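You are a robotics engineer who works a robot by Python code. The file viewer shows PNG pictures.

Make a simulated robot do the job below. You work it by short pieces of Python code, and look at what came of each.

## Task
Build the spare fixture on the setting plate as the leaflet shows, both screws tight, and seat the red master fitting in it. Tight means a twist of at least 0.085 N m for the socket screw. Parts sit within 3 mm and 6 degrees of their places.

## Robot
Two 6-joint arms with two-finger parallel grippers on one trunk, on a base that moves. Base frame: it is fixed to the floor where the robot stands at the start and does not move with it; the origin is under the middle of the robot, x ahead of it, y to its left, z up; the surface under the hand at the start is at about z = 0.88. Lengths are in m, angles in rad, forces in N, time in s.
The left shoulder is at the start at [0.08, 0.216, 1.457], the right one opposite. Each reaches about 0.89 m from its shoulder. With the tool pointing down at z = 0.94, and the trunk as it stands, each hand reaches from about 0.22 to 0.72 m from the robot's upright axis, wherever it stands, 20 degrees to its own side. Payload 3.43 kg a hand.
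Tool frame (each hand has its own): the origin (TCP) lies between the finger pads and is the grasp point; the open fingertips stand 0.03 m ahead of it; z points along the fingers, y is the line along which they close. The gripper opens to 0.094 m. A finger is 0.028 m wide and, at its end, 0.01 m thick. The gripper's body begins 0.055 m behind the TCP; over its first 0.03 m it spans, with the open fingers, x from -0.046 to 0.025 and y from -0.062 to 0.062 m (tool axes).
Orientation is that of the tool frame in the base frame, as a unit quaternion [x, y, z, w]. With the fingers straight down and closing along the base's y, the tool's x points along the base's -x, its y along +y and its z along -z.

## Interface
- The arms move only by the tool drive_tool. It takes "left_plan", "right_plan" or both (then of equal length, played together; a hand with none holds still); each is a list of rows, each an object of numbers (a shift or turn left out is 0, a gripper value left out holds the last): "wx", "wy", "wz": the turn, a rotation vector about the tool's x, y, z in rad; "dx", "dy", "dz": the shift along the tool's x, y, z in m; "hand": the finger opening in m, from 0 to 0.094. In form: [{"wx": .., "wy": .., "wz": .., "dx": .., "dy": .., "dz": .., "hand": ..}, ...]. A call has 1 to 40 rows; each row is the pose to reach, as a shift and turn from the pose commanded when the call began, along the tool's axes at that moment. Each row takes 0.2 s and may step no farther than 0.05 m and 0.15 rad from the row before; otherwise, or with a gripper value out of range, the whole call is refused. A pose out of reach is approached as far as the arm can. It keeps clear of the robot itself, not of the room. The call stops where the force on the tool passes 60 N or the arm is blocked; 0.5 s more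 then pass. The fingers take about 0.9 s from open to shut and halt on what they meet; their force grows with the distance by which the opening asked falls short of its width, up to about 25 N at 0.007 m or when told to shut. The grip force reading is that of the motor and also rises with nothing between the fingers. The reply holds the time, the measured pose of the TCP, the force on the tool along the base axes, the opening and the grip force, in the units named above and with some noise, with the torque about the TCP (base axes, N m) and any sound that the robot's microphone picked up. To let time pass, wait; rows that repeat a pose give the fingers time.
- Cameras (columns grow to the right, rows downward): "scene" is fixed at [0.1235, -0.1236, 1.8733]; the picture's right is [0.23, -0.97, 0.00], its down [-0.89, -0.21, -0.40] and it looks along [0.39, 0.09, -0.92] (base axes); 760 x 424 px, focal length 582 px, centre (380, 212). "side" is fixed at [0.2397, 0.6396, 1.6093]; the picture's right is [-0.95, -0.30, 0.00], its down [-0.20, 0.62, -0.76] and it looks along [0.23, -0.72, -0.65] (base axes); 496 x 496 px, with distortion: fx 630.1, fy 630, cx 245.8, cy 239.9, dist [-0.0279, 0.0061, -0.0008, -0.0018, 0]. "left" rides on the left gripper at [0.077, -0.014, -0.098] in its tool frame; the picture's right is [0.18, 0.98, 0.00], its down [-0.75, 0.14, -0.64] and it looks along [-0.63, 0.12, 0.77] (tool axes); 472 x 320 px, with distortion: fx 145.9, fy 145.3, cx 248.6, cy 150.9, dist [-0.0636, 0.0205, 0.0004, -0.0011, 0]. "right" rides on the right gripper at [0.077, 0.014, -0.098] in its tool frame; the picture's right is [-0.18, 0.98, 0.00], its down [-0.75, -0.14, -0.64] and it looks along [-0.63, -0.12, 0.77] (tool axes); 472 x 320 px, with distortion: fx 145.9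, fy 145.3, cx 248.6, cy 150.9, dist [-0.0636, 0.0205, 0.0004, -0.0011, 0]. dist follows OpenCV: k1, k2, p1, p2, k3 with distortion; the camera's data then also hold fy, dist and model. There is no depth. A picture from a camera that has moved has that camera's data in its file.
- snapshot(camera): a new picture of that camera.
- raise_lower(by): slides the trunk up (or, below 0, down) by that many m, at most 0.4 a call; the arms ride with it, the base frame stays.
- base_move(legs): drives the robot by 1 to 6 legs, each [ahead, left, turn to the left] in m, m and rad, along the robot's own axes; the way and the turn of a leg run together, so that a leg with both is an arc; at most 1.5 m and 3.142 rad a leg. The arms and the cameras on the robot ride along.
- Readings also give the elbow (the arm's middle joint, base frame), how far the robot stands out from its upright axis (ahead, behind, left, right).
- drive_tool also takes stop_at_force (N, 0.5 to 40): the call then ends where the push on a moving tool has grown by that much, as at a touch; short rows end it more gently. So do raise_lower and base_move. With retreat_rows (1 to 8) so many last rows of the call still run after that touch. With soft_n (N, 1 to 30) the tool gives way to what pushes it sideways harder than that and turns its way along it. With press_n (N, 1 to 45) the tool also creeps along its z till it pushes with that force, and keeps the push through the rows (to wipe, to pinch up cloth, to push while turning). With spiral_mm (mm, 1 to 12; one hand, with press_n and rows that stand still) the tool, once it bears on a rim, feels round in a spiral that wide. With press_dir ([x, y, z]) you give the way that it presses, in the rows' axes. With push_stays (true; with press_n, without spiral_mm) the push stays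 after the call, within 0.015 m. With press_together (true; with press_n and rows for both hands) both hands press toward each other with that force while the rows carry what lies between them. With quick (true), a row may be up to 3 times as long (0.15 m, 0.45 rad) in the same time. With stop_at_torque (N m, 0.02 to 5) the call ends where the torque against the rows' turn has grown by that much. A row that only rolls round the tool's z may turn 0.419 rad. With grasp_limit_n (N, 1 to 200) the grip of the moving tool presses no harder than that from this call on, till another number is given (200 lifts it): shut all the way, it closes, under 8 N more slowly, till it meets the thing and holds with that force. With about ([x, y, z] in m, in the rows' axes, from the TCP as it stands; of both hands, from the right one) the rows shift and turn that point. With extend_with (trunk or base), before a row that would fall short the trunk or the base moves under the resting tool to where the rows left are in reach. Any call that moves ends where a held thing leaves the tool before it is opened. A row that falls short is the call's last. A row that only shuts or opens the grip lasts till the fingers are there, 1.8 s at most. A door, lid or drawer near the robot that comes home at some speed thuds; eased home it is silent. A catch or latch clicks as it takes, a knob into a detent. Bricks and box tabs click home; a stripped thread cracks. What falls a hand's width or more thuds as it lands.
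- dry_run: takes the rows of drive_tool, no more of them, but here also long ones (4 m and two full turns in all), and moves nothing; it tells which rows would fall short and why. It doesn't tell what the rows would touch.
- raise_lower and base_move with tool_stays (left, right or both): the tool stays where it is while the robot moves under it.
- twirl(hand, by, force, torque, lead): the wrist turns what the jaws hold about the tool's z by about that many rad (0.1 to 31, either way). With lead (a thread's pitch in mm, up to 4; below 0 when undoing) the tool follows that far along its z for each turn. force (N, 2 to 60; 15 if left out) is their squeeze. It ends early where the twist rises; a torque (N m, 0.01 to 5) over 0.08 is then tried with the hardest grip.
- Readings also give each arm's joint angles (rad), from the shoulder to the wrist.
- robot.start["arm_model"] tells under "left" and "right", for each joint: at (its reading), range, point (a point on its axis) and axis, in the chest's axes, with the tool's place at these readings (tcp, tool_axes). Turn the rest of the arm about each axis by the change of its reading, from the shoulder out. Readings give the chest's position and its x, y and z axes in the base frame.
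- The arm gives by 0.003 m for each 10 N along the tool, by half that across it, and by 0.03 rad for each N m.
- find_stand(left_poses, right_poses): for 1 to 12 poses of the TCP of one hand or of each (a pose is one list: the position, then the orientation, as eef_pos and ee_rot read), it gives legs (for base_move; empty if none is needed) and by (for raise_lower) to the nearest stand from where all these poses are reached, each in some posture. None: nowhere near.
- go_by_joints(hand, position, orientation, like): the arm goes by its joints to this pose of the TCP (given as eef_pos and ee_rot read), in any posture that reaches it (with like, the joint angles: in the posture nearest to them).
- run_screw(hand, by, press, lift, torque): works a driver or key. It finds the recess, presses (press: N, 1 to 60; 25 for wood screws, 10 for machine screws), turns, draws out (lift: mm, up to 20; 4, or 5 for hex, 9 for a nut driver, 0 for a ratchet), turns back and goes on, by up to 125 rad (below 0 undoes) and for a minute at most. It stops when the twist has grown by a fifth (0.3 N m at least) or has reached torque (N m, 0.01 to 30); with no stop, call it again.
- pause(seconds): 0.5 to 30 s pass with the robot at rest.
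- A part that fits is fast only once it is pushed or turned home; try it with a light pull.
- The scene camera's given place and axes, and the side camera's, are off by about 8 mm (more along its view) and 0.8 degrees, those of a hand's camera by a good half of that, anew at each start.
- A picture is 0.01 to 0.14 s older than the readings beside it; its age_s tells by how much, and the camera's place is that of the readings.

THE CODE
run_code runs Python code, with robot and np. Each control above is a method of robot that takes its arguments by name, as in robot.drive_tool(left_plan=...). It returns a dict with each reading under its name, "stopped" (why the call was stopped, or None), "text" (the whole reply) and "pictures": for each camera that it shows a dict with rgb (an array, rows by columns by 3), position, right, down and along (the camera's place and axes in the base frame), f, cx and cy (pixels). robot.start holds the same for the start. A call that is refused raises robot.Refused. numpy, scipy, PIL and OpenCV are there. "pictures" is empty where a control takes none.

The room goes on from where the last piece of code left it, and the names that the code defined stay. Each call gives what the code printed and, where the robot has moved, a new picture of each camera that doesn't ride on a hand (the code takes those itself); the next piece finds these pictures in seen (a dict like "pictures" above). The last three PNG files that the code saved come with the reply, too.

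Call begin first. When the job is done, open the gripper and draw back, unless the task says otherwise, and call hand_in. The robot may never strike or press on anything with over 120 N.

Request:
begin()

```text
The code runs in /workdir/runs/start0.
t: 0.0
left_eef_pos: [0.5755, 0.1963, 0.9995]
left_ee_rot: [0.0, 1.0, 0.0, 0.0]
left_contact_force: [0.8, -0.1, 0.0]
left_wrist_torque: [-0.01, 0.05, -0.01]
left_grip_width: 0.0941
left_grip_force: 0.0
left_joint angles: [-0.04, 0.422, 0.0, 1.464, 0.0, -1.887, 0.04]
left_elbow: [0.26, 0.209, 1.1411]
right_eef_pos: [0.4658, -0.208, 0.9991]
right_ee_rot: [0.001, 1.0, 0.0, 0.001]
right_contact_force: [-0.1, 1.0, -0.8]
right_wrist_torque: [-0.02, -0.01, -0.02]
right_grip_width: 0.0938
right_grip_force: 0.0
right_joint angles: [-0.023, 0.127, 0.0, 1.885, 0.0, -2.011, 0.023]
right_elbow: [0.1627, -0.2122, 1.1034]
trunk travel left (down, up): [-0.788, 0.052]
robot x, y, heading: [0.0006, 0.0005, -0.003]
stands out: [0.622, 0.332, 0.304, 0.305]
chest position: [-0.0002, 0.0005, 1.4568]
chest axes: [[1.0, 0.0, -0.0002], [0.0, 1.0, 0.0], [0.0002, 0.0, 1.0]]
at 0 s; pictures: scene, side
```

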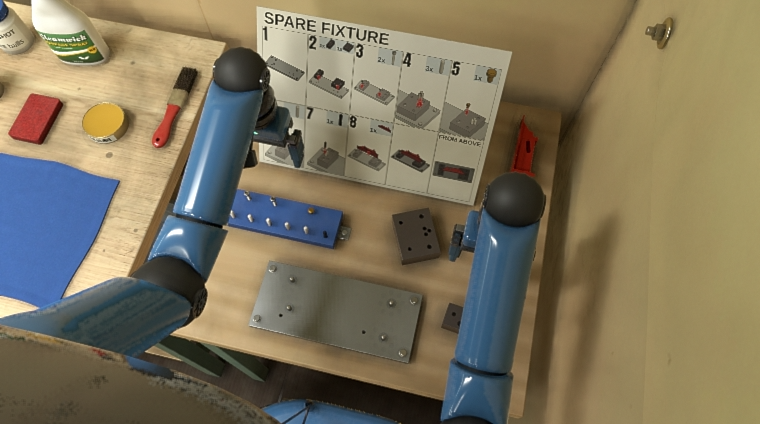

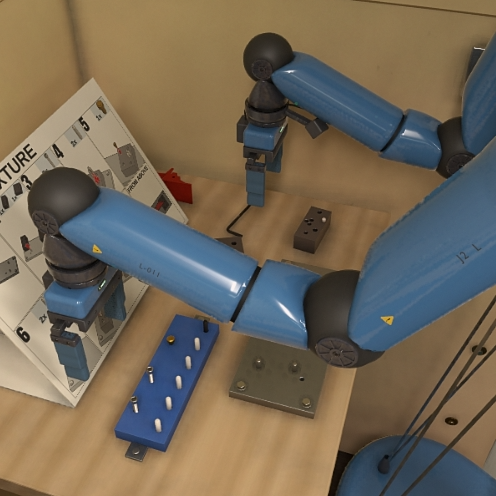

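```python
import numpy as np, cv2
from PIL import Image
print(robot.start.keys())
print(robot.start['arm_model'])
def save(name,rgb,s=1,box=None):
    im=Image.fromarray(rgb)
    if box: im=im.crop(box)
    if s!=1: im=im.resize((int(im.width*s),int(im.height*s)),Image.LANCZOS)
    im.save(name)
P=robot.start['pictures']
for k,v in P.items(): print(k,{a:b for a,b in v.items() if a!='rgb'})
save('a.png',P['scene']['rgb'],5,(250,0,520,210))
r=robot.snapshot(camera='left'); print(r['text']); save('l.png',r['pictures']['left']['rgb'],3)
print({a:b for a,b in r['pictures']['left'].items() if a!='rgb'})
r=robot.snapshot(camera='right'); save('r.png',r['pictures']['right']['rgb'],3)
```

```text
dict_keys(['stopped', 'text', 't', 'left_eef_pos', 'left_ee_rot', 'left_contact_force', 'left_wrist_torque', 'left_grip_width', 'left_grip_force', 'left_joint angles', 'left_elbow', 'right_eef_pos', 'right_ee_rot', 'right_contact_force', 'right_wrist_torque', 'right_grip_width', 'right_grip_force', 'right_joint angles', 'right_elbow', 'trunk travel left (down, up)', 'robot x, y, heading', 'stands out', 'chest position', 'chest axes', 'pictures', 'arm_model'])
{'left': {'at': [-0.04032, 0.42324, 0.0, 1.46398, 0.0, -1.88722, 0.04032], 'range': [[-1.8675, 1.8675], [-1.15192, 2.16421], [0.0, 0.0], [0.03491, 2.56563], [-2.86234, 2.86234], [-2.00713, 2.00713], [-3.00197, 3.00197]], 'point': [[0.0796, 0.2156, 0.1021], [0.0797, 0.2156, 0.0002], [0.1243, 0.2138, -0.0989], [0.2622, 0.2083, -0.315], [0.3702, 0.2039, -0.3185], [0.5752, 0.1957, -0.2513], [0.5752, 0.1957, -0.3213]], 'axis': [[-0.0002, 0.0, 1.0], [-0.0403, -0.9992, 0.0], [0.0, 0.0, 0.0], [-0.0403, -0.9992, 0.0], [-0.9495, 0.0383, -0.3114], [-0.0403, -0.9992, 0.0], [-0.0002, 0.0, 1.0]], 'slides': [False, False, False, False, False, False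, False], 'tcp': [0.5753, 0.1957, -0.4563], 'tool_axes': [[-1.0, 0.0, -0.0002], [0.0, 1.0, 0.0], [0.0002, 0.0, -1.0]]}, 'right': {'at': [-0.02217, 0.12758, 0.0, 1.8853, 0.0007, -2.0101, 0.02321], 'range': [[-1.8675, 1.8675], [-1.15192, 2.16421], [0.0, 0.0], [0.03491, 2.56563], [-2.86234, 2.86234], [-2.00713, 2.00713], [-3.00197, 3.00197]], 'point': [[0.0796, -0.2156, 0.1021], [0.0797, -0.2156, 0.0002], [0.0935, -0.2153, -0.1076], [0.1626, -0.2138, -0.3545], [0.2702, -0.2114, -0.3445], [0.4653, -0.2071, -0.252], [0.4655, -0.2071, -0.322]], 'axis': [[0.0002, 0.0, -1.0], [0.0221, -0.9998, 0.0], [0.0, 0.0, 0.0], [0.0221, -0.9998, 0.0], [0.9035, 0.02, 0.4281], [0.0224, -0.9997, -0.0006], [0.0032, 0.0006, -1.0]], 'slides': [False, False, False, False, False, False, False], 'tcp': [0.466, -0.207, -0.457], 'tool_axes': [[-1.0, 0.0009, -0.0032], [0.0009, 1.0, 0.0006], [0.0032, 0.0006, -1.0]]}}
scene {'position': array([ 0.1235, -0.1236,  1.8733]), 'right': array([ 0.2268, -0.9739,  0.    ]), 'down': array([-0.8941, -0.2082, -0.3965]), 'along': array([ 0.3861,  0.0899, -0.918 ]), 'f': 582.5, 'cx': 380.0, 'cy': 212.0, 'age_s': 0.035}
right {'position': array([ 0.3887, -0.1911,  1.0961]), 'right': array([0.1864, 0.9824, 0.0025]), 'down': array([ 0.7507, -0.1441,  0.6447]), 'along': array([ 0.6338, -0.1184, -0.7644]), 'f': 145.9, 'cx': 248.6, 'cy': 150.9, 'fy': 145.3, 'dist': array([-0.0636,  0.0205,  0.0004, -0.0011,  0.    ]), 'model': 'radial', 'age_s': 0.05}
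left {'position': array([0.4983, 0.1821, 1.0977]), 'right': array([-1.841e-01,  9.829e-01, -5.000e-04]), 'down': array([0.7544, 0.1417, 0.641 ]), 'along': array([ 0.6301,  0.1176, -0.7676]), 'f': 145.9, 'cx': 248.6, 'cy': 150.9, 'fy': 145.3, 'dist': array([-0.0636,  0.0205,  0.0004, -0.0011,  0.    ]), 'model': 'radial', 'age_s': 0.043}
side {'position': array([0.2397, 0.6396, 1.6093]), 'right': array([-0.9535, -0.3013,  0.    ]), 'down': array([-0.1965,  0.6217, -0.7582]), 'along': array([ 0.2285, -0.723 , -0.652 ]), 'f': 630.1, 'cx': 245.8, 'cy': 239.9, 'fy': 630.0, 'dist': array([-0.0279,  0.0061, -0.0008, -0.0018,  0.    ]), 'model': 'radial', 'age_s': 0.024}
taken
{'position': array([0.4983, 0.1821, 1.0977]), 'right': array([-1.841e-01,  9.829e-01, -5.000e-04]), 'down': array([0.7544, 0.1417, 0.641 ]), 'along': array([ 0.6301,  0.1176, -0.7676]), 'f': 145.9, 'cx': 248.6, 'cy': 150.9, 'fy': 145.3, 'dist': array([-0.0636,  0.0205,  0.0004, -0.0011,  0.    ]), 'model': 'radial', 'age_s': 0.043}
at 0 s; pictures: a.png, l.png, r.png
```

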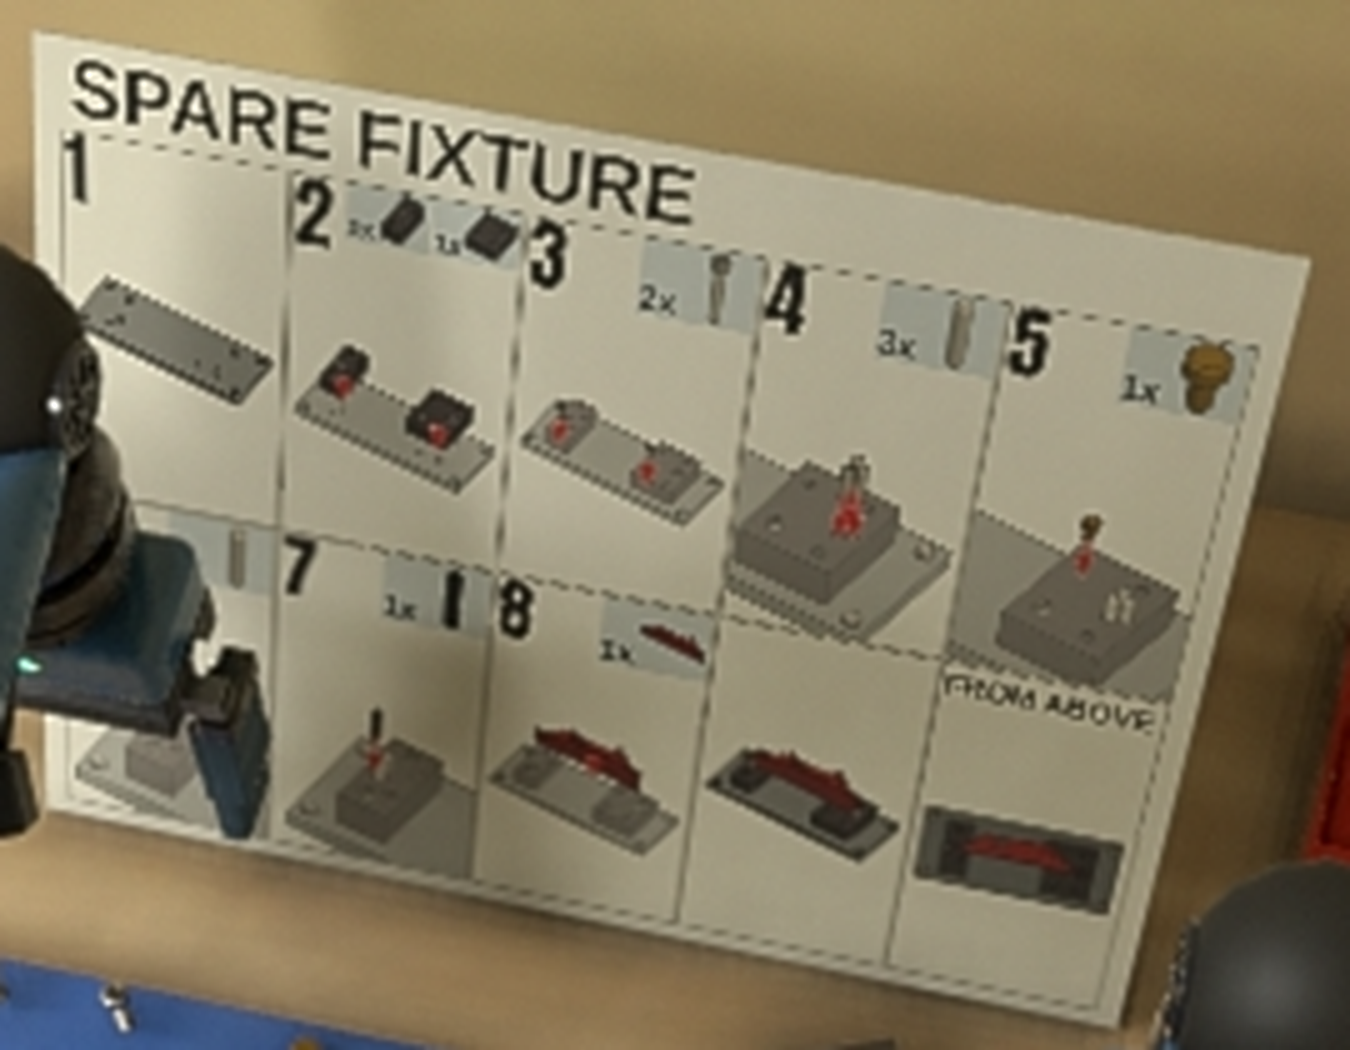

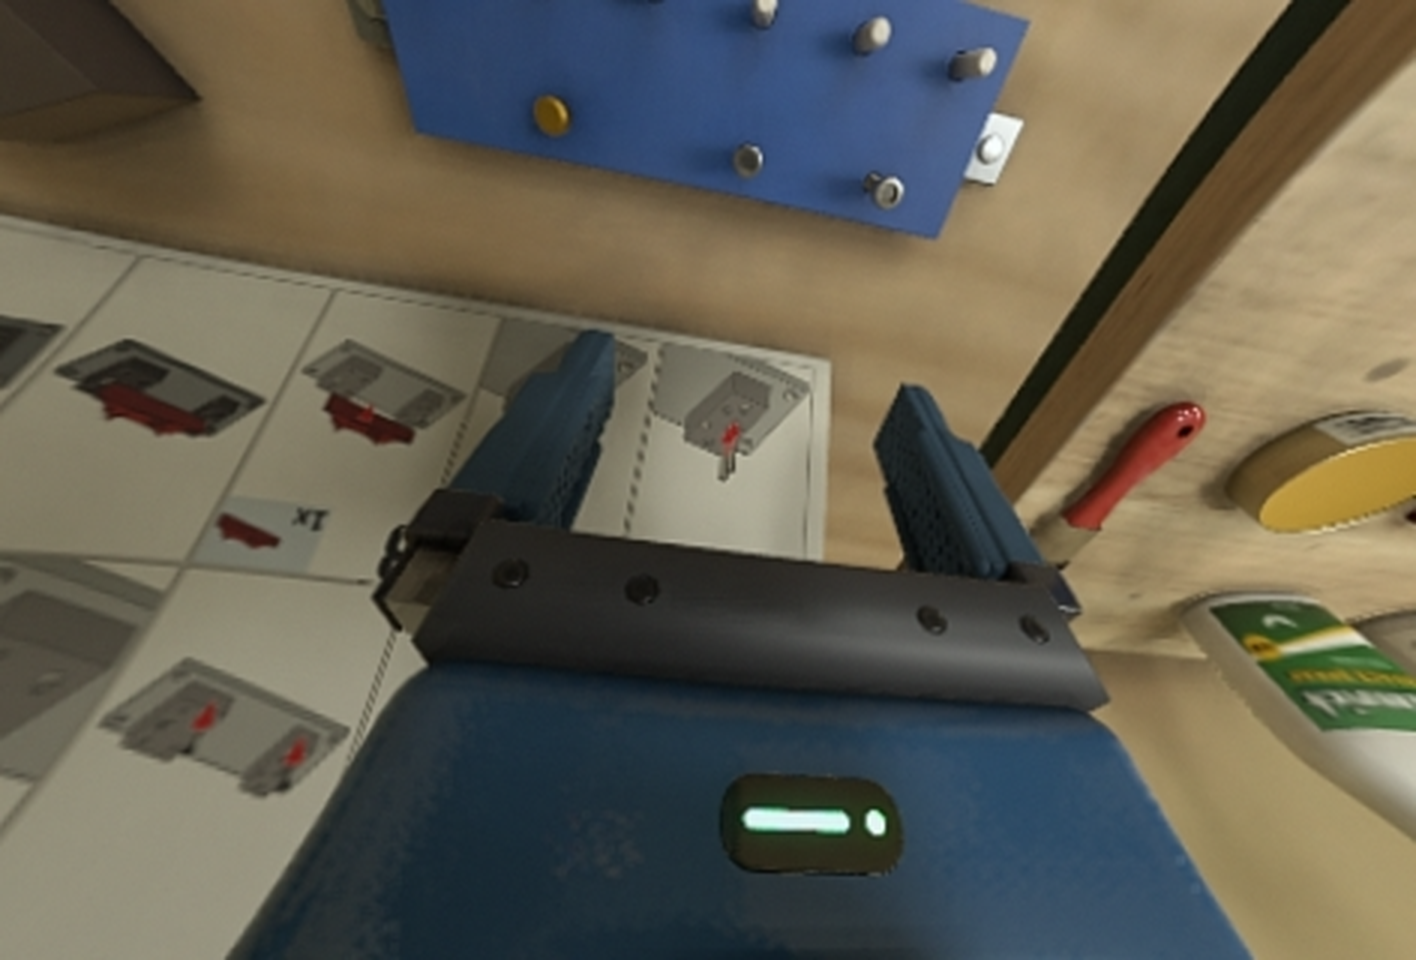

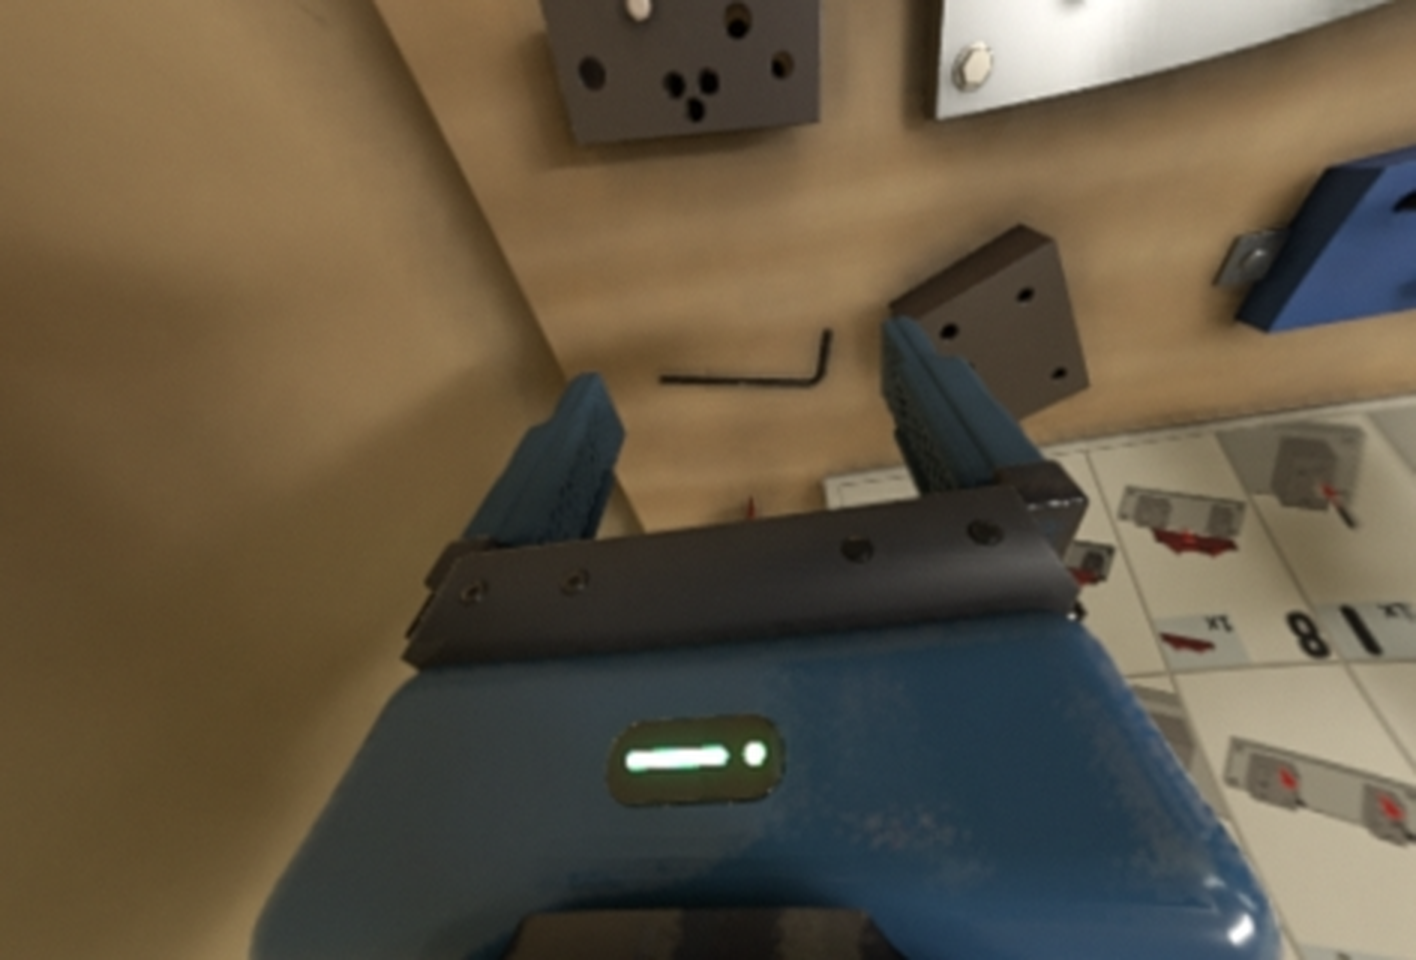

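```python
save('a.png',P['scene']['rgb'],4,(200,170,560,400))
save('b.png',P['side']['rgb'],3)
```

```text
at 0 s; pictures: a.png, b.png
```

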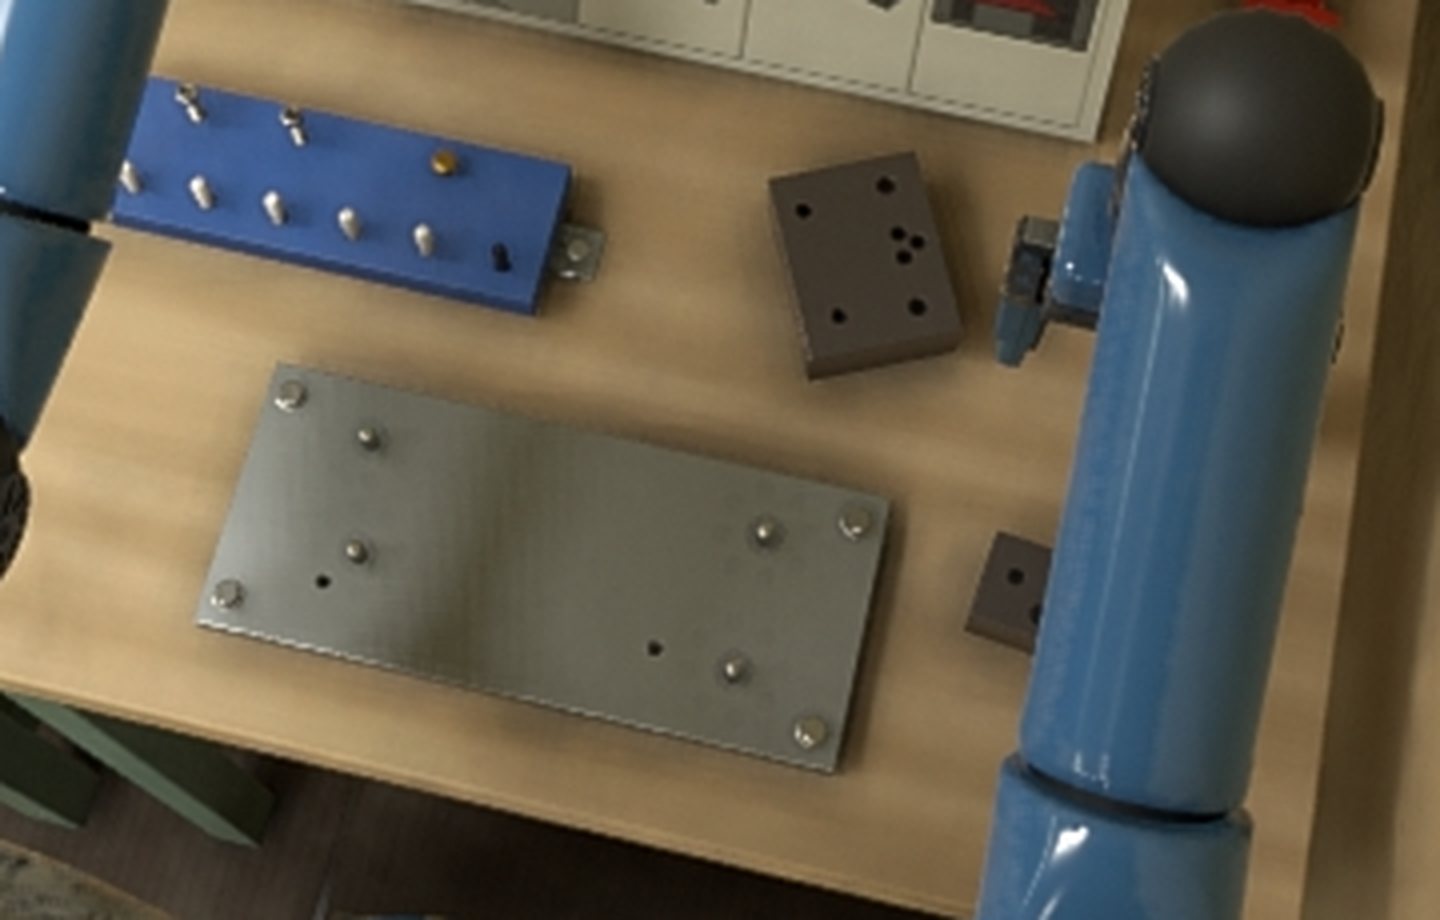

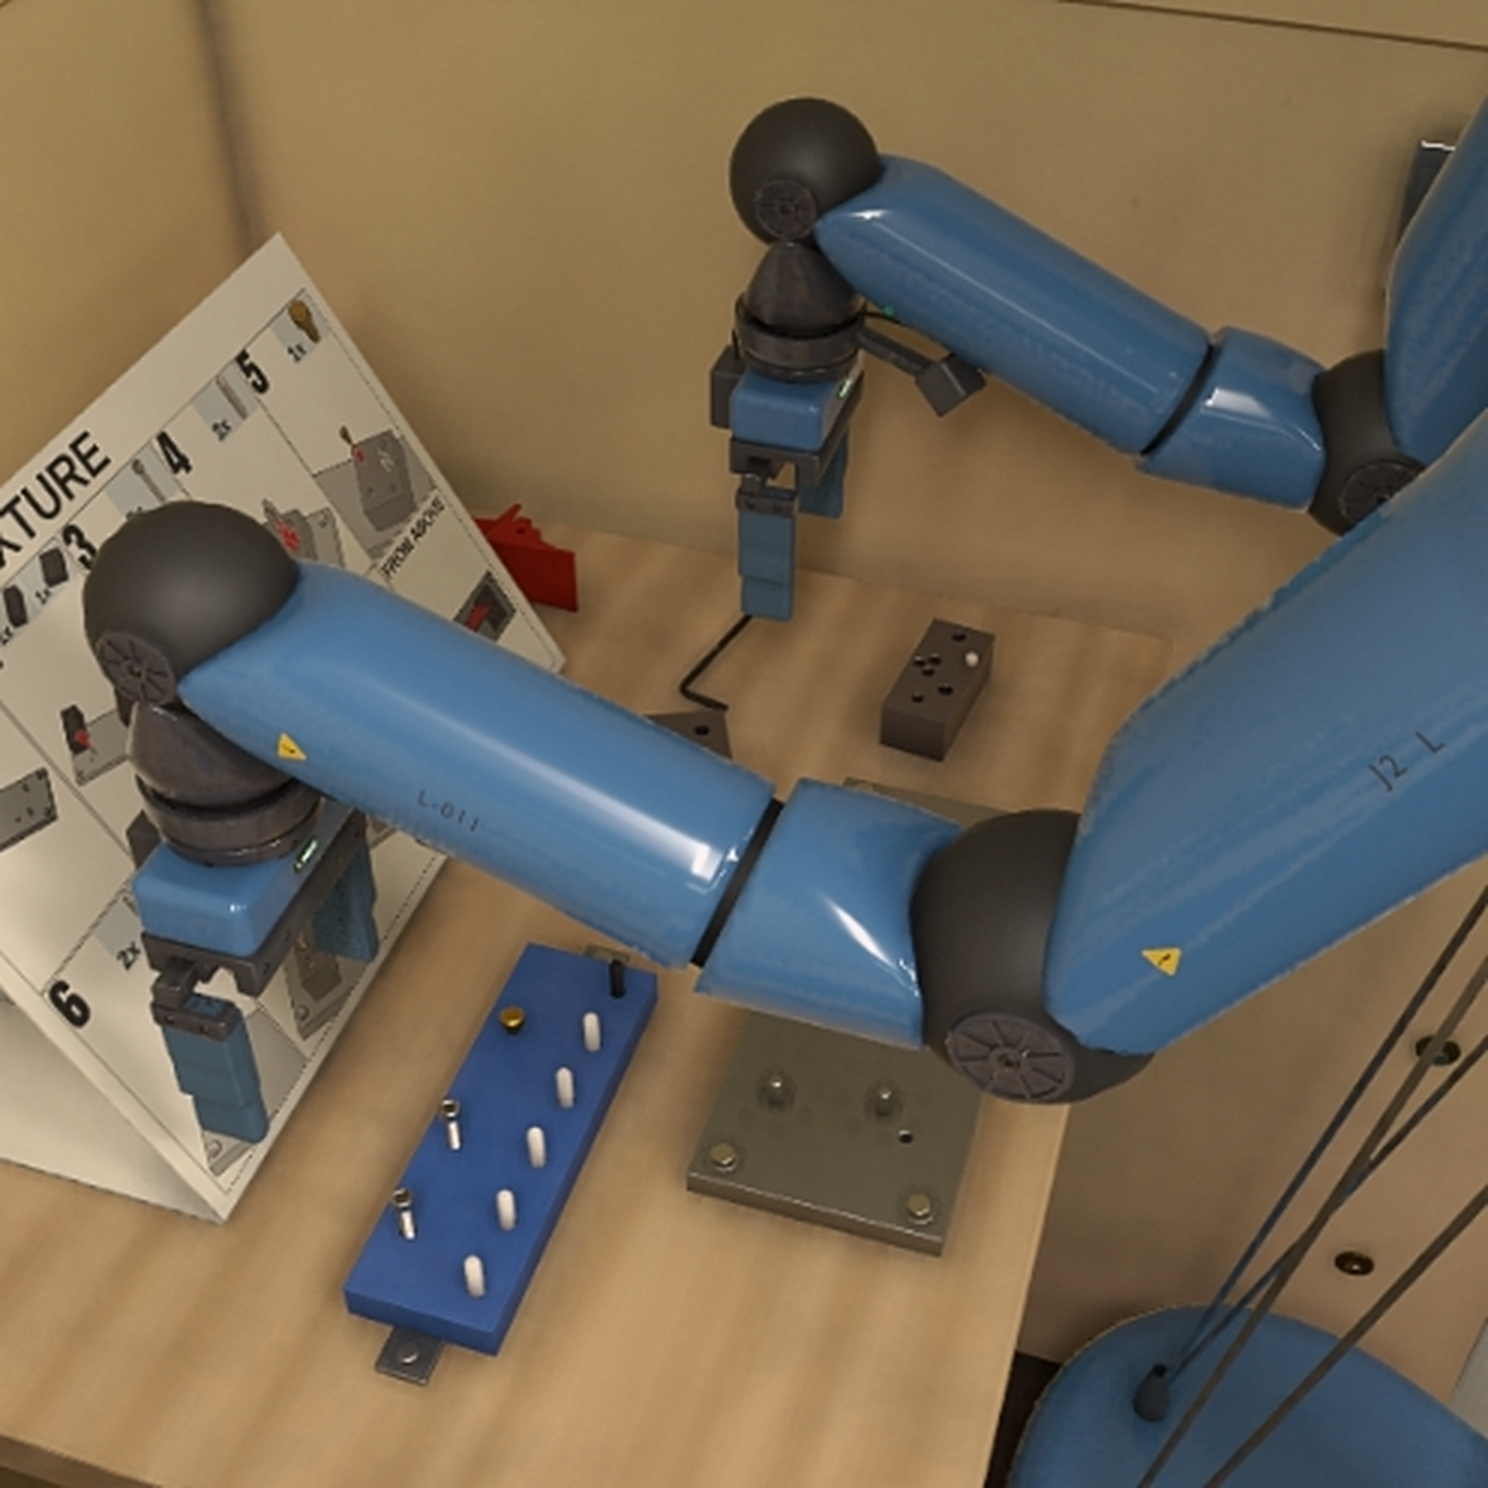

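```python
from scipy.spatial.transform import Rotation as Rot
np.set_printoptions(precision=4,suppress=True,linewidth=160)
S={'r':robot.start}
def upd(r):
    if 'left_eef_pos' in r: S['r']=r
    return r
def pose(h):
    r=S['r']; return np.array(r[h+'_eef_pos'],float), Rot.from_quat(r[h+'_ee_rot'])
def camR(c): return np.array([c['right'],c['down'],c['along']]).T
def Kof(c): return np.array([[c['f'],0,c['cx']],[0,c.get('fy',c['f']),c['cy']],[0,0,1.]])
def ray(c,u,v):
    d=np.array(c.get('dist',np.zeros(5)),float)
    p=cv2.undistortPointsIter(np.array([[[u,v]]],float),Kof(c),d,None,None,(cv2.TERM_CRITERIA_COUNT|cv2.TERM_CRITERIA_EPS,100,1e-10))[0,0]
    w=camR(c)@np.array([p[0],p[1],1.]); return w/np.linalg.norm(w)
def onz(c,u,v,z):
    w=ray(c,u,v); p=np.array(c['position']); return p+w*(z-p[2])/w[2]
def proj(c,X):
    X=np.atleast_2d(np.array(X,float)); Y=(X-np.array(c['position']))@camR(c)
    d=np.array(c.get('dist',np.zeros(5)),float)
    return cv2.projectPoints(Y,np.zeros(3),np.zeros(3),Kof(c),d)[0][:,0]
def tri(obs):
    A=np.zeros((3,3));b=np.zeros(3)
    for c,u,v in obs:
        w=ray(c,u,v);M=np.eye(3)-np.outer(w,w);A+=M;b+=M@np.array(c['position'])
    X=np.linalg.solve(A,b)
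    return X,[np.round(proj(c,X)[0]-[u,v],1) for c,u,v in obs]
sc=P['scene'];sd=P['side']
def s4(x,y): return 200+x/4,170+y/4
for n,(x,y,z) in dict(plTL=(278,365,.89),plTR=(890,498,.89),plBR=(835,770,.89),plBL=(197,625,.89),blk=(865,255,.905),rackR=(535,300,.9),blk2=(1015,577,.905)).items():
    print(n,onz(sc,*s4(x,y),z))
for n,(u,v) in dict(leafBL=(258,161),leafBR=(474,205),tableTR=(561,108),tableBR=(522,416),red1=(524,117),red2=(520,170)).items(): print(n,onz(sc,u,v,.88))
print('leaf TR',tri([(sc,250+1310/5,258/5),(sd,279/3,232/3)]))
print('leaf BR',tri([(sc,250+1118/5,1028/5),(sd,565/3,665/3)]))
print('plateTL',tri([(sc,*s4(278,365)),(sd,687/3,1180/3)]))
print('plateBL',tri([(sc,*s4(197,625)),(sd,943/3,1243/3)]))
print('brass',tri([(sc,*s4(444,160)),(sd,512/3,1016/3),(P['left'],551/3,116/3)]))
```

```text
plTL [0.3999 0.142  0.89  ]
plTR [ 0.4021 -0.1343  0.89  ]
plBR [ 0.2837 -0.1351  0.89  ]
plBL [0.2813 0.1407 0.89  ]
blk [ 0.5043 -0.1013  0.905 ]
rackR [0.452  0.0373 0.9   ]
blk2 [ 0.3763 -0.1922  0.905 ]
leafBL [0.5923 0.2274 0.88  ]
leafBR [ 0.5949 -0.194   0.88  ]
tableTR [ 0.846  -0.3294  0.88  ]
tableBR [ 0.244  -0.3308  0.88  ]
red1 [ 0.8079 -0.2597  0.88  ]
red2 [ 0.6876 -0.2678  0.88  ]
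leaf TR (array([ 0.7556, -0.1898,  1.1381]), [array([ 0.6, -5.4]), array([4.2, 3.1])])
leaf BR (array([ 0.6075, -0.1942,  0.8697]), [array([ 0.8, -4.2]), array([3.9, 2.1])])
plateTL (array([0.4125, 0.1466, 0.8742]), [array([ 1.2, -4.2]), array([5.1, 2.4])])
plateBL (array([0.2914, 0.1444, 0.8749]), [array([ 1.6, -4.2]), array([5.2, 2.2])])
brass (array([0.5179, 0.1014, 0.8938]), [array([-1.5, -4.1]), array([4.5, 6.1]), array([-8. ,  0.9])])
at 0 s; pictures: none, as the robot has not moved
```

```python
DOWN=Rot.from_quat([0,1,0,0])
def ori(yaw=0,pitch=0,roll=0):
    # yaw about base z (deg), pitch: fingers swing toward the yawed +x, roll about yawed x
    return Rot.from_euler('z',yaw,degrees=True)*Rot.from_euler('y',-pitch,degrees=True)*Rot.from_euler('x',roll,degrees=True)*DOWN
def mkrows(h,wps,step=0.035,rstep=0.12,hand=None,hold=0):
    p0,R0=pose(h); rows=[]; pa,Ra=p0,R0
    for p,R in wps:
        p=pa if p is None else np.array(p,float); R=Ra if R is None else R
        rv=(Ra.inv()*R).as_rotvec()
        n=max(1,int(np.ceil(max(np.linalg.norm(p-pa)/step,np.linalg.norm(rv)/rstep))))
        for i in range(1,n+1):
            pi=pa+(p-pa)*i/n; Ri=Ra*Rot.from_rotvec(rv*i/n)
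            d=R0.inv().apply(pi-p0); w=(R0.inv()*Ri).as_rotvec()
            row=dict(dx=d[0],dy=d[1],dz=d[2],wx=w[0],wy=w[1],wz=w[2])
            if hand is not None: row['hand']=hand
            rows.append({k:float(v) for k,v in row.items()})
        pa,Ra=p,R
    rows+= [dict(rows[-1]) for _ in range(hold)]
    return rows
def brief(h,r=None):
    r=r or S['r']; p,R=pose(h)
    z=R.apply([0,0,1]); x=R.apply([-1,0,0])
    print(f"t={r['t']:.1f} {h} p={p} z={z} yaw={np.degrees(np.arctan2(x[1],x[0])):.1f} F={r[h+'_contact_force']} T={r[h+'_wrist_torque']} w={r[h+'_grip_width']} gf={r[h+'_grip_force']} stop={r['stopped']}")
def drive(h,rows,**kw):
    return upd(robot.drive_tool(**{h+'_plan':rows},**kw))
def go(h,p=None,R=None,hand=None,step=0.035,rstep=0.12,hold=0,quiet=False,**kw):
    r=drive(h,mkrows(h,[(p,R)],step,rstep,hand,hold),**kw)
    if not quiet or r['stopped']: brief(h)
    return r
def dry(h,wps):
    return robot.dry_run(**{h+'_plan':mkrows(h,wps,step=0.1,rstep=0.3)})['text']
def snap(cam):
    return robot.snapshot(camera=cam)['pictures'][cam]
print(dry('left',[([0.52,0.196,1.06],None),([0.56,0.15,1.06],ori(0,60))]))
r=go('left',[0.52,0.196,1.06]); print(r['text']); print(r['pictures'].keys())
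```

```text
left hand would fall short: row 1, 2 (row 1: joint 5 at its end (1 is at the shoulder); short by 0.042 m and 0.0 rad; another posture of the arm reaches the last pose; with extend_with the robot looks for a place from which the rows are in reach)
t=1.2 left p=[0.5484 0.1965 1.0296] z=[ 0.002  0.    -1.   ] yaw=0.0 F=[-0.3, 0.2, -0.3] T=[0.01, 0.03, 0.02] w=0.0941 gf=0.1 stop=None
t: 1.2
left_eef_pos: [0.5484, 0.1965, 1.0296]
left_ee_rot: [0.0, 1.0, 0.0, 0.001]
left_contact_force: [-0.3, 0.2, -0.3]
left_wrist_torque: [0.01, 0.03, 0.02]
left_grip_width: 0.0941
left_grip_force: 0.1
left_joint angles: [-0.044, 0.37, 0.0, 1.644, 0.0, -2.012, 0.044]
left_elbow: [0.2446, 0.2124, 1.1324]
left hand out of reach, approached as far as the arm can: row 2 (row 2: joint 5 at its end (1 is at the shoulder); short by 0.015 m and 0.0 rad)
right_eef_pos: [0.4661, -0.208, 0.9988]
right_ee_rot: [0.001, 1.0, 0.0, 0.0]
right_contact_force: [-0.1, -0.6, -0.2]
right_wrist_torque: [0.02, 0.02, -0.01]
right_grip_width: 0.0938
right_grip_force: 0.0
right_joint angles: [-0.023, 0.127, 0.0, 1.883, 0.0, -2.009, 0.023]
right_elbow: [0.1627, -0.2122, 1.1034]
left joints allow a turn about the tool's z of: [2.967, -2.967]
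trunk travel left (down, up): [-0.788, 0.052]
robot x, y, heading: [0.0007, 0.0005, -0.003]
stands out: [0.594, 0.332, 0.304, 0.305]
chest position: [-0.0001, 0.0005, 1.4568]
chest axes: [[1.0, 0.0, -0.0002], [0.0, 1.0, 0.0], [0.0002, 0.0, 1.0]]
dict_keys([])
at 1 s; pictures: scene, side
```

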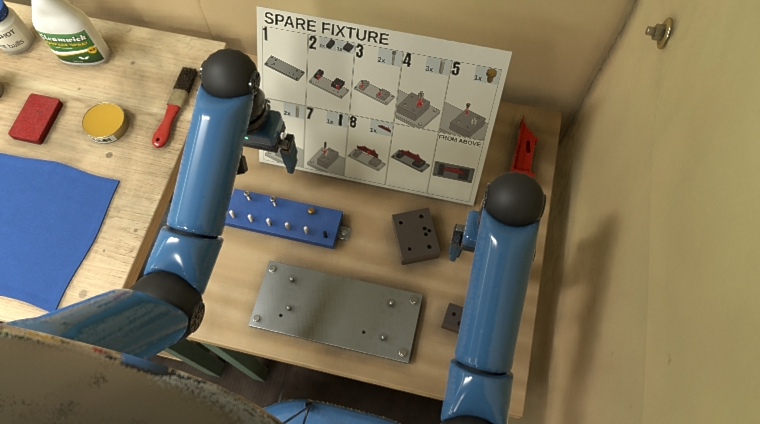

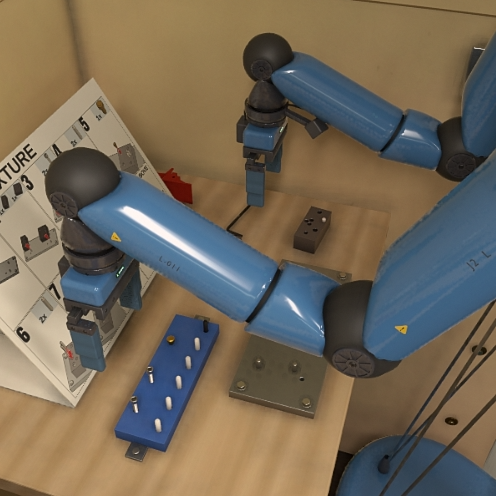

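```python
r=upd(robot.raise_lower(by=0.048)); brief('left'); brief('right'); print(r['trunk travel left (down, up)'], r['chest position'])
print(dry('left',[([0.58,0.15,1.09],ori(0,30)),([0.62,0.15,1.11],ori(0,60))]))
```

```text
t=2.5 left p=[0.5485 0.1957 1.0762] z=[ 0.002  0.    -1.   ] yaw=0.0 F=[-1.6, 0.0, 0.6] T=[0.0, -0.03, -0.02] w=0.0941 gf=0.0 stop=None
t=2.5 right p=[ 0.467  -0.2069  1.0466] z=[ 0.  0. -1.] yaw=-0.1 F=[-0.8, 0.3, 0.1] T=[0.03, -0.02, 0.01] w=0.0938 gf=0.1 stop=None
[-0.836, 0.004] [0.0006, 0.0005, 1.503]
every row is in reach
at 2 s; pictures: scene, side
```

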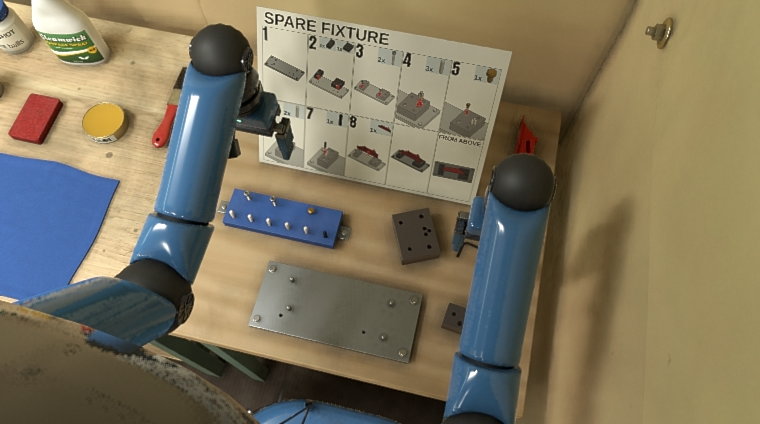

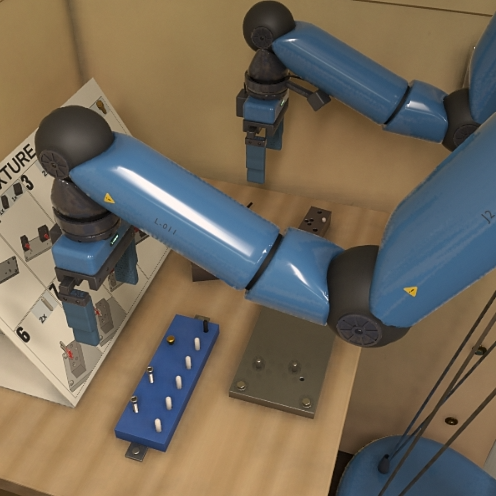

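```python
LU=np.array([0.505,0,0.863]); LN=np.array([-0.863,0,0.505]); L0=np.array([0.597,0,0.88])
def lp(y,s,d): return L0+LU*s+LN*d+np.array([0,y,0])
print(lp(0.1,0.225,0.08))
r=drive('left',mkrows('left',[([0.58,0.15,1.09],ori(0,30)),(lp(0.098,0.225,0.08),ori(0,60))])); brief('left')
c=snap('left'); save('l.png',c['rgb'][::-1,::-1],3)
```

```text
[0.6416 0.1    1.1146]
t=4.9 left p=[0.6436 0.0967 1.1158] z=[ 0.8696 -0.0027 -0.4937] yaw=-0.1 F=[0.6, 0.1, -0.1] T=[0.0, 0.01, 0.0] w=0.0941 gf=0.0 stop=None
at 5 s; pictures: scene, side, l.png
```

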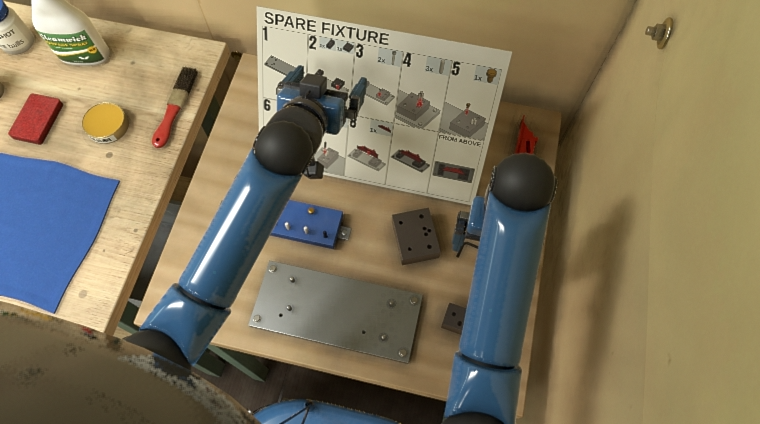

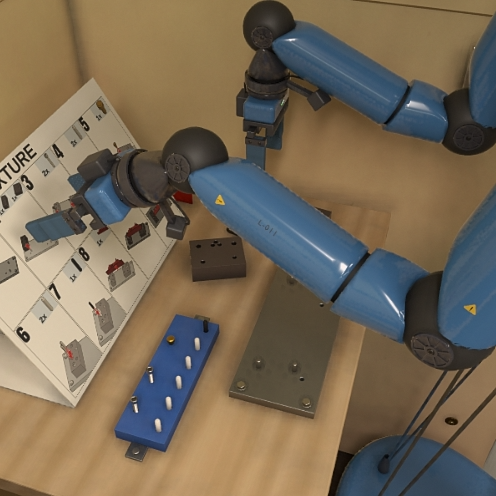

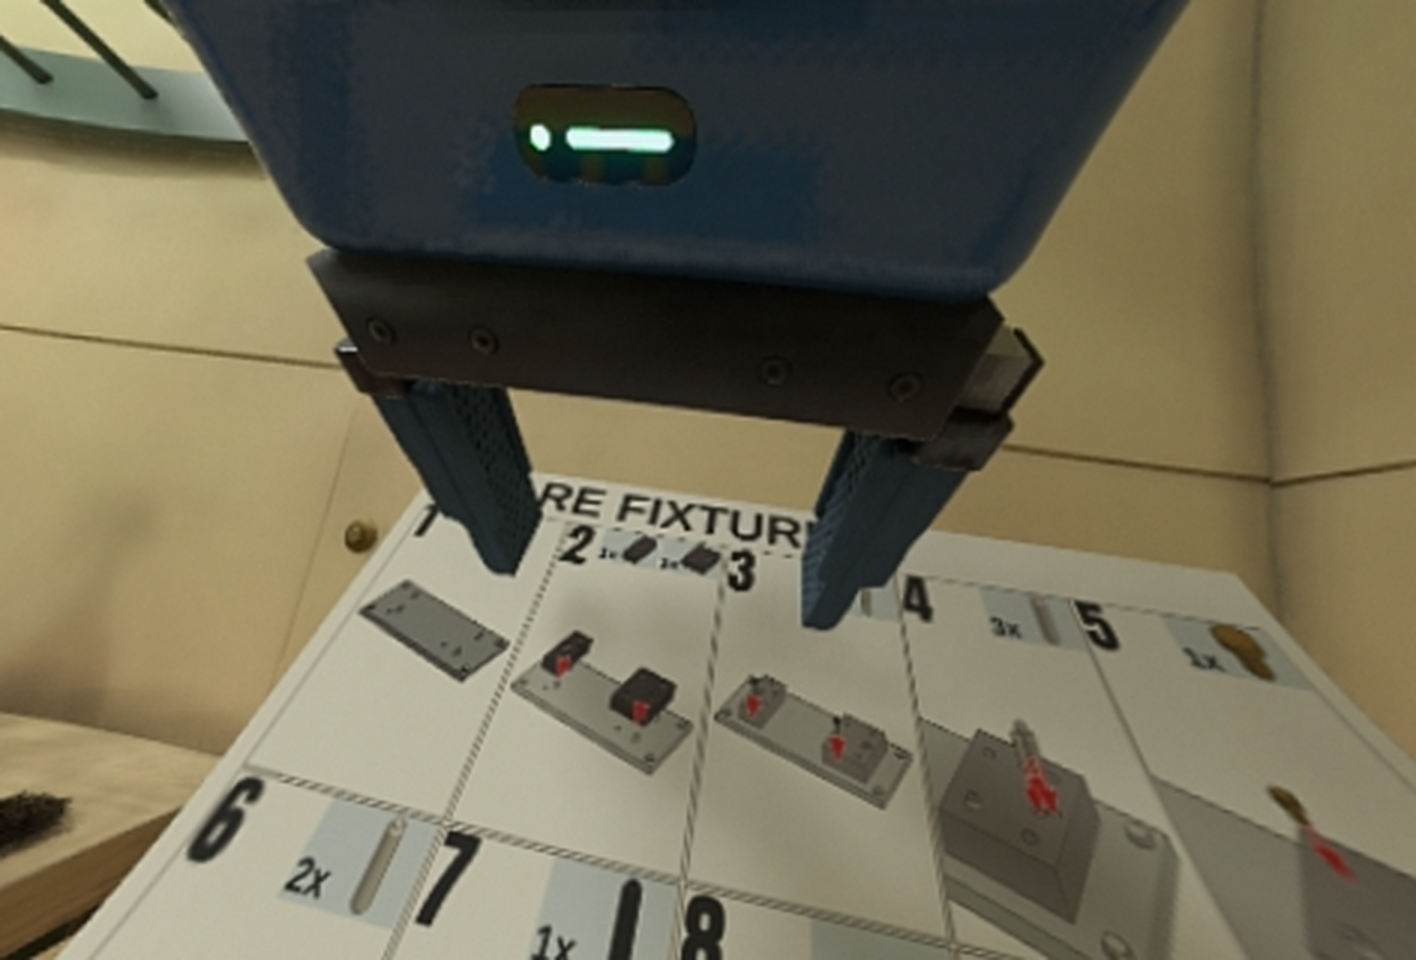

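```python
def multi(cam,n=4):
    cs=[snap(cam) for _ in range(n)]
    c=dict(cs[-1]); c['rgb']=np.clip(np.mean([k['rgb'].astype(float) for k in cs],0)+.5,0,255).astype(np.uint8)
    for k in ('position','right','down','along'): c[k]=np.mean([q[k] for q in cs],0)
    return c
def rect(c,O,U,V,w,h,res):
    # image with columns along U and rows along V from O
    nx,ny=int(w/res),int(h/res)
    a,b=np.meshgrid((np.arange(nx)+.5)*res,(np.arange(ny)+.5)*res)
    X=np.array(O)+a[...,None]*np.array(U)+b[...,None]*np.array(V)
    Y=(X-np.array(c['position']))@camR(c)
    x=Y[...,0]/Y[...,2];y=Y[...,1]/Y[...,2]
    d=np.array(c.get('dist',np.zeros(5)));r2=x*x+y*y
    k=1+d[0]*r2+d[1]*r2**2+d[4]*r2**3
    xd=x*k+2*d[2]*x*y+d[3]*(r2+2*x*x); yd=y*k+d[2]*(r2+2*y*y)+2*d[3]*x*y
    u=c['f']*xd+c['cx'];v=c.get('fy',c['f'])*yd+c['cy']
    u[Y[...,2]<=0]=-100
    return cv2.remap(c['rgb'],u.astype(np.float32),v.astype(np.float32),cv2.INTER_CUBIC)
LV={}
cols=[0.18,0.098,0.016,-0.066]
for i in [1,2,3]:
    go('left',lp(cols[i],0.245,0.06),ori(0,60),stop_at_force=8)
    LV[(0,i)]=multi('left')
    save(f'p{i}.png',rect(LV[(0,i)],lp(cols[i]+0.07,0.28,0),[0,-1,0],-LU,0.19,0.14,0.00013))
```

```text
t=6.3 left p=[0.667  0.0992 1.1226] z=[ 0.8646  0.0057 -0.5023] yaw=0.7 F=[0.4, 0.6, 0.7] T=[0.01, 0.01, -0.02] w=0.0941 gf=0.1 stop=None
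t=10.1 left p=[0.6668 0.0154 1.1207] z=[ 0.8638 -0.0017 -0.5038] yaw=0.1 F=[0.7, 0.3, 1.0] T=[-0.02, 0.0, 0.02] w=0.0941 gf=0.0 stop=None
t=13.7 left p=[ 0.6702 -0.0666  1.1219] z=[ 0.866   0.0015 -0.5   ] yaw=-0.6 F=[0.3, 0.1, -0.3] T=[-0.02, -0.01, 0.0] w=0.0941 gf=0.1 stop=None
at 14 s; pictures: scene, side, p1.png, p2.png, p3.png
```

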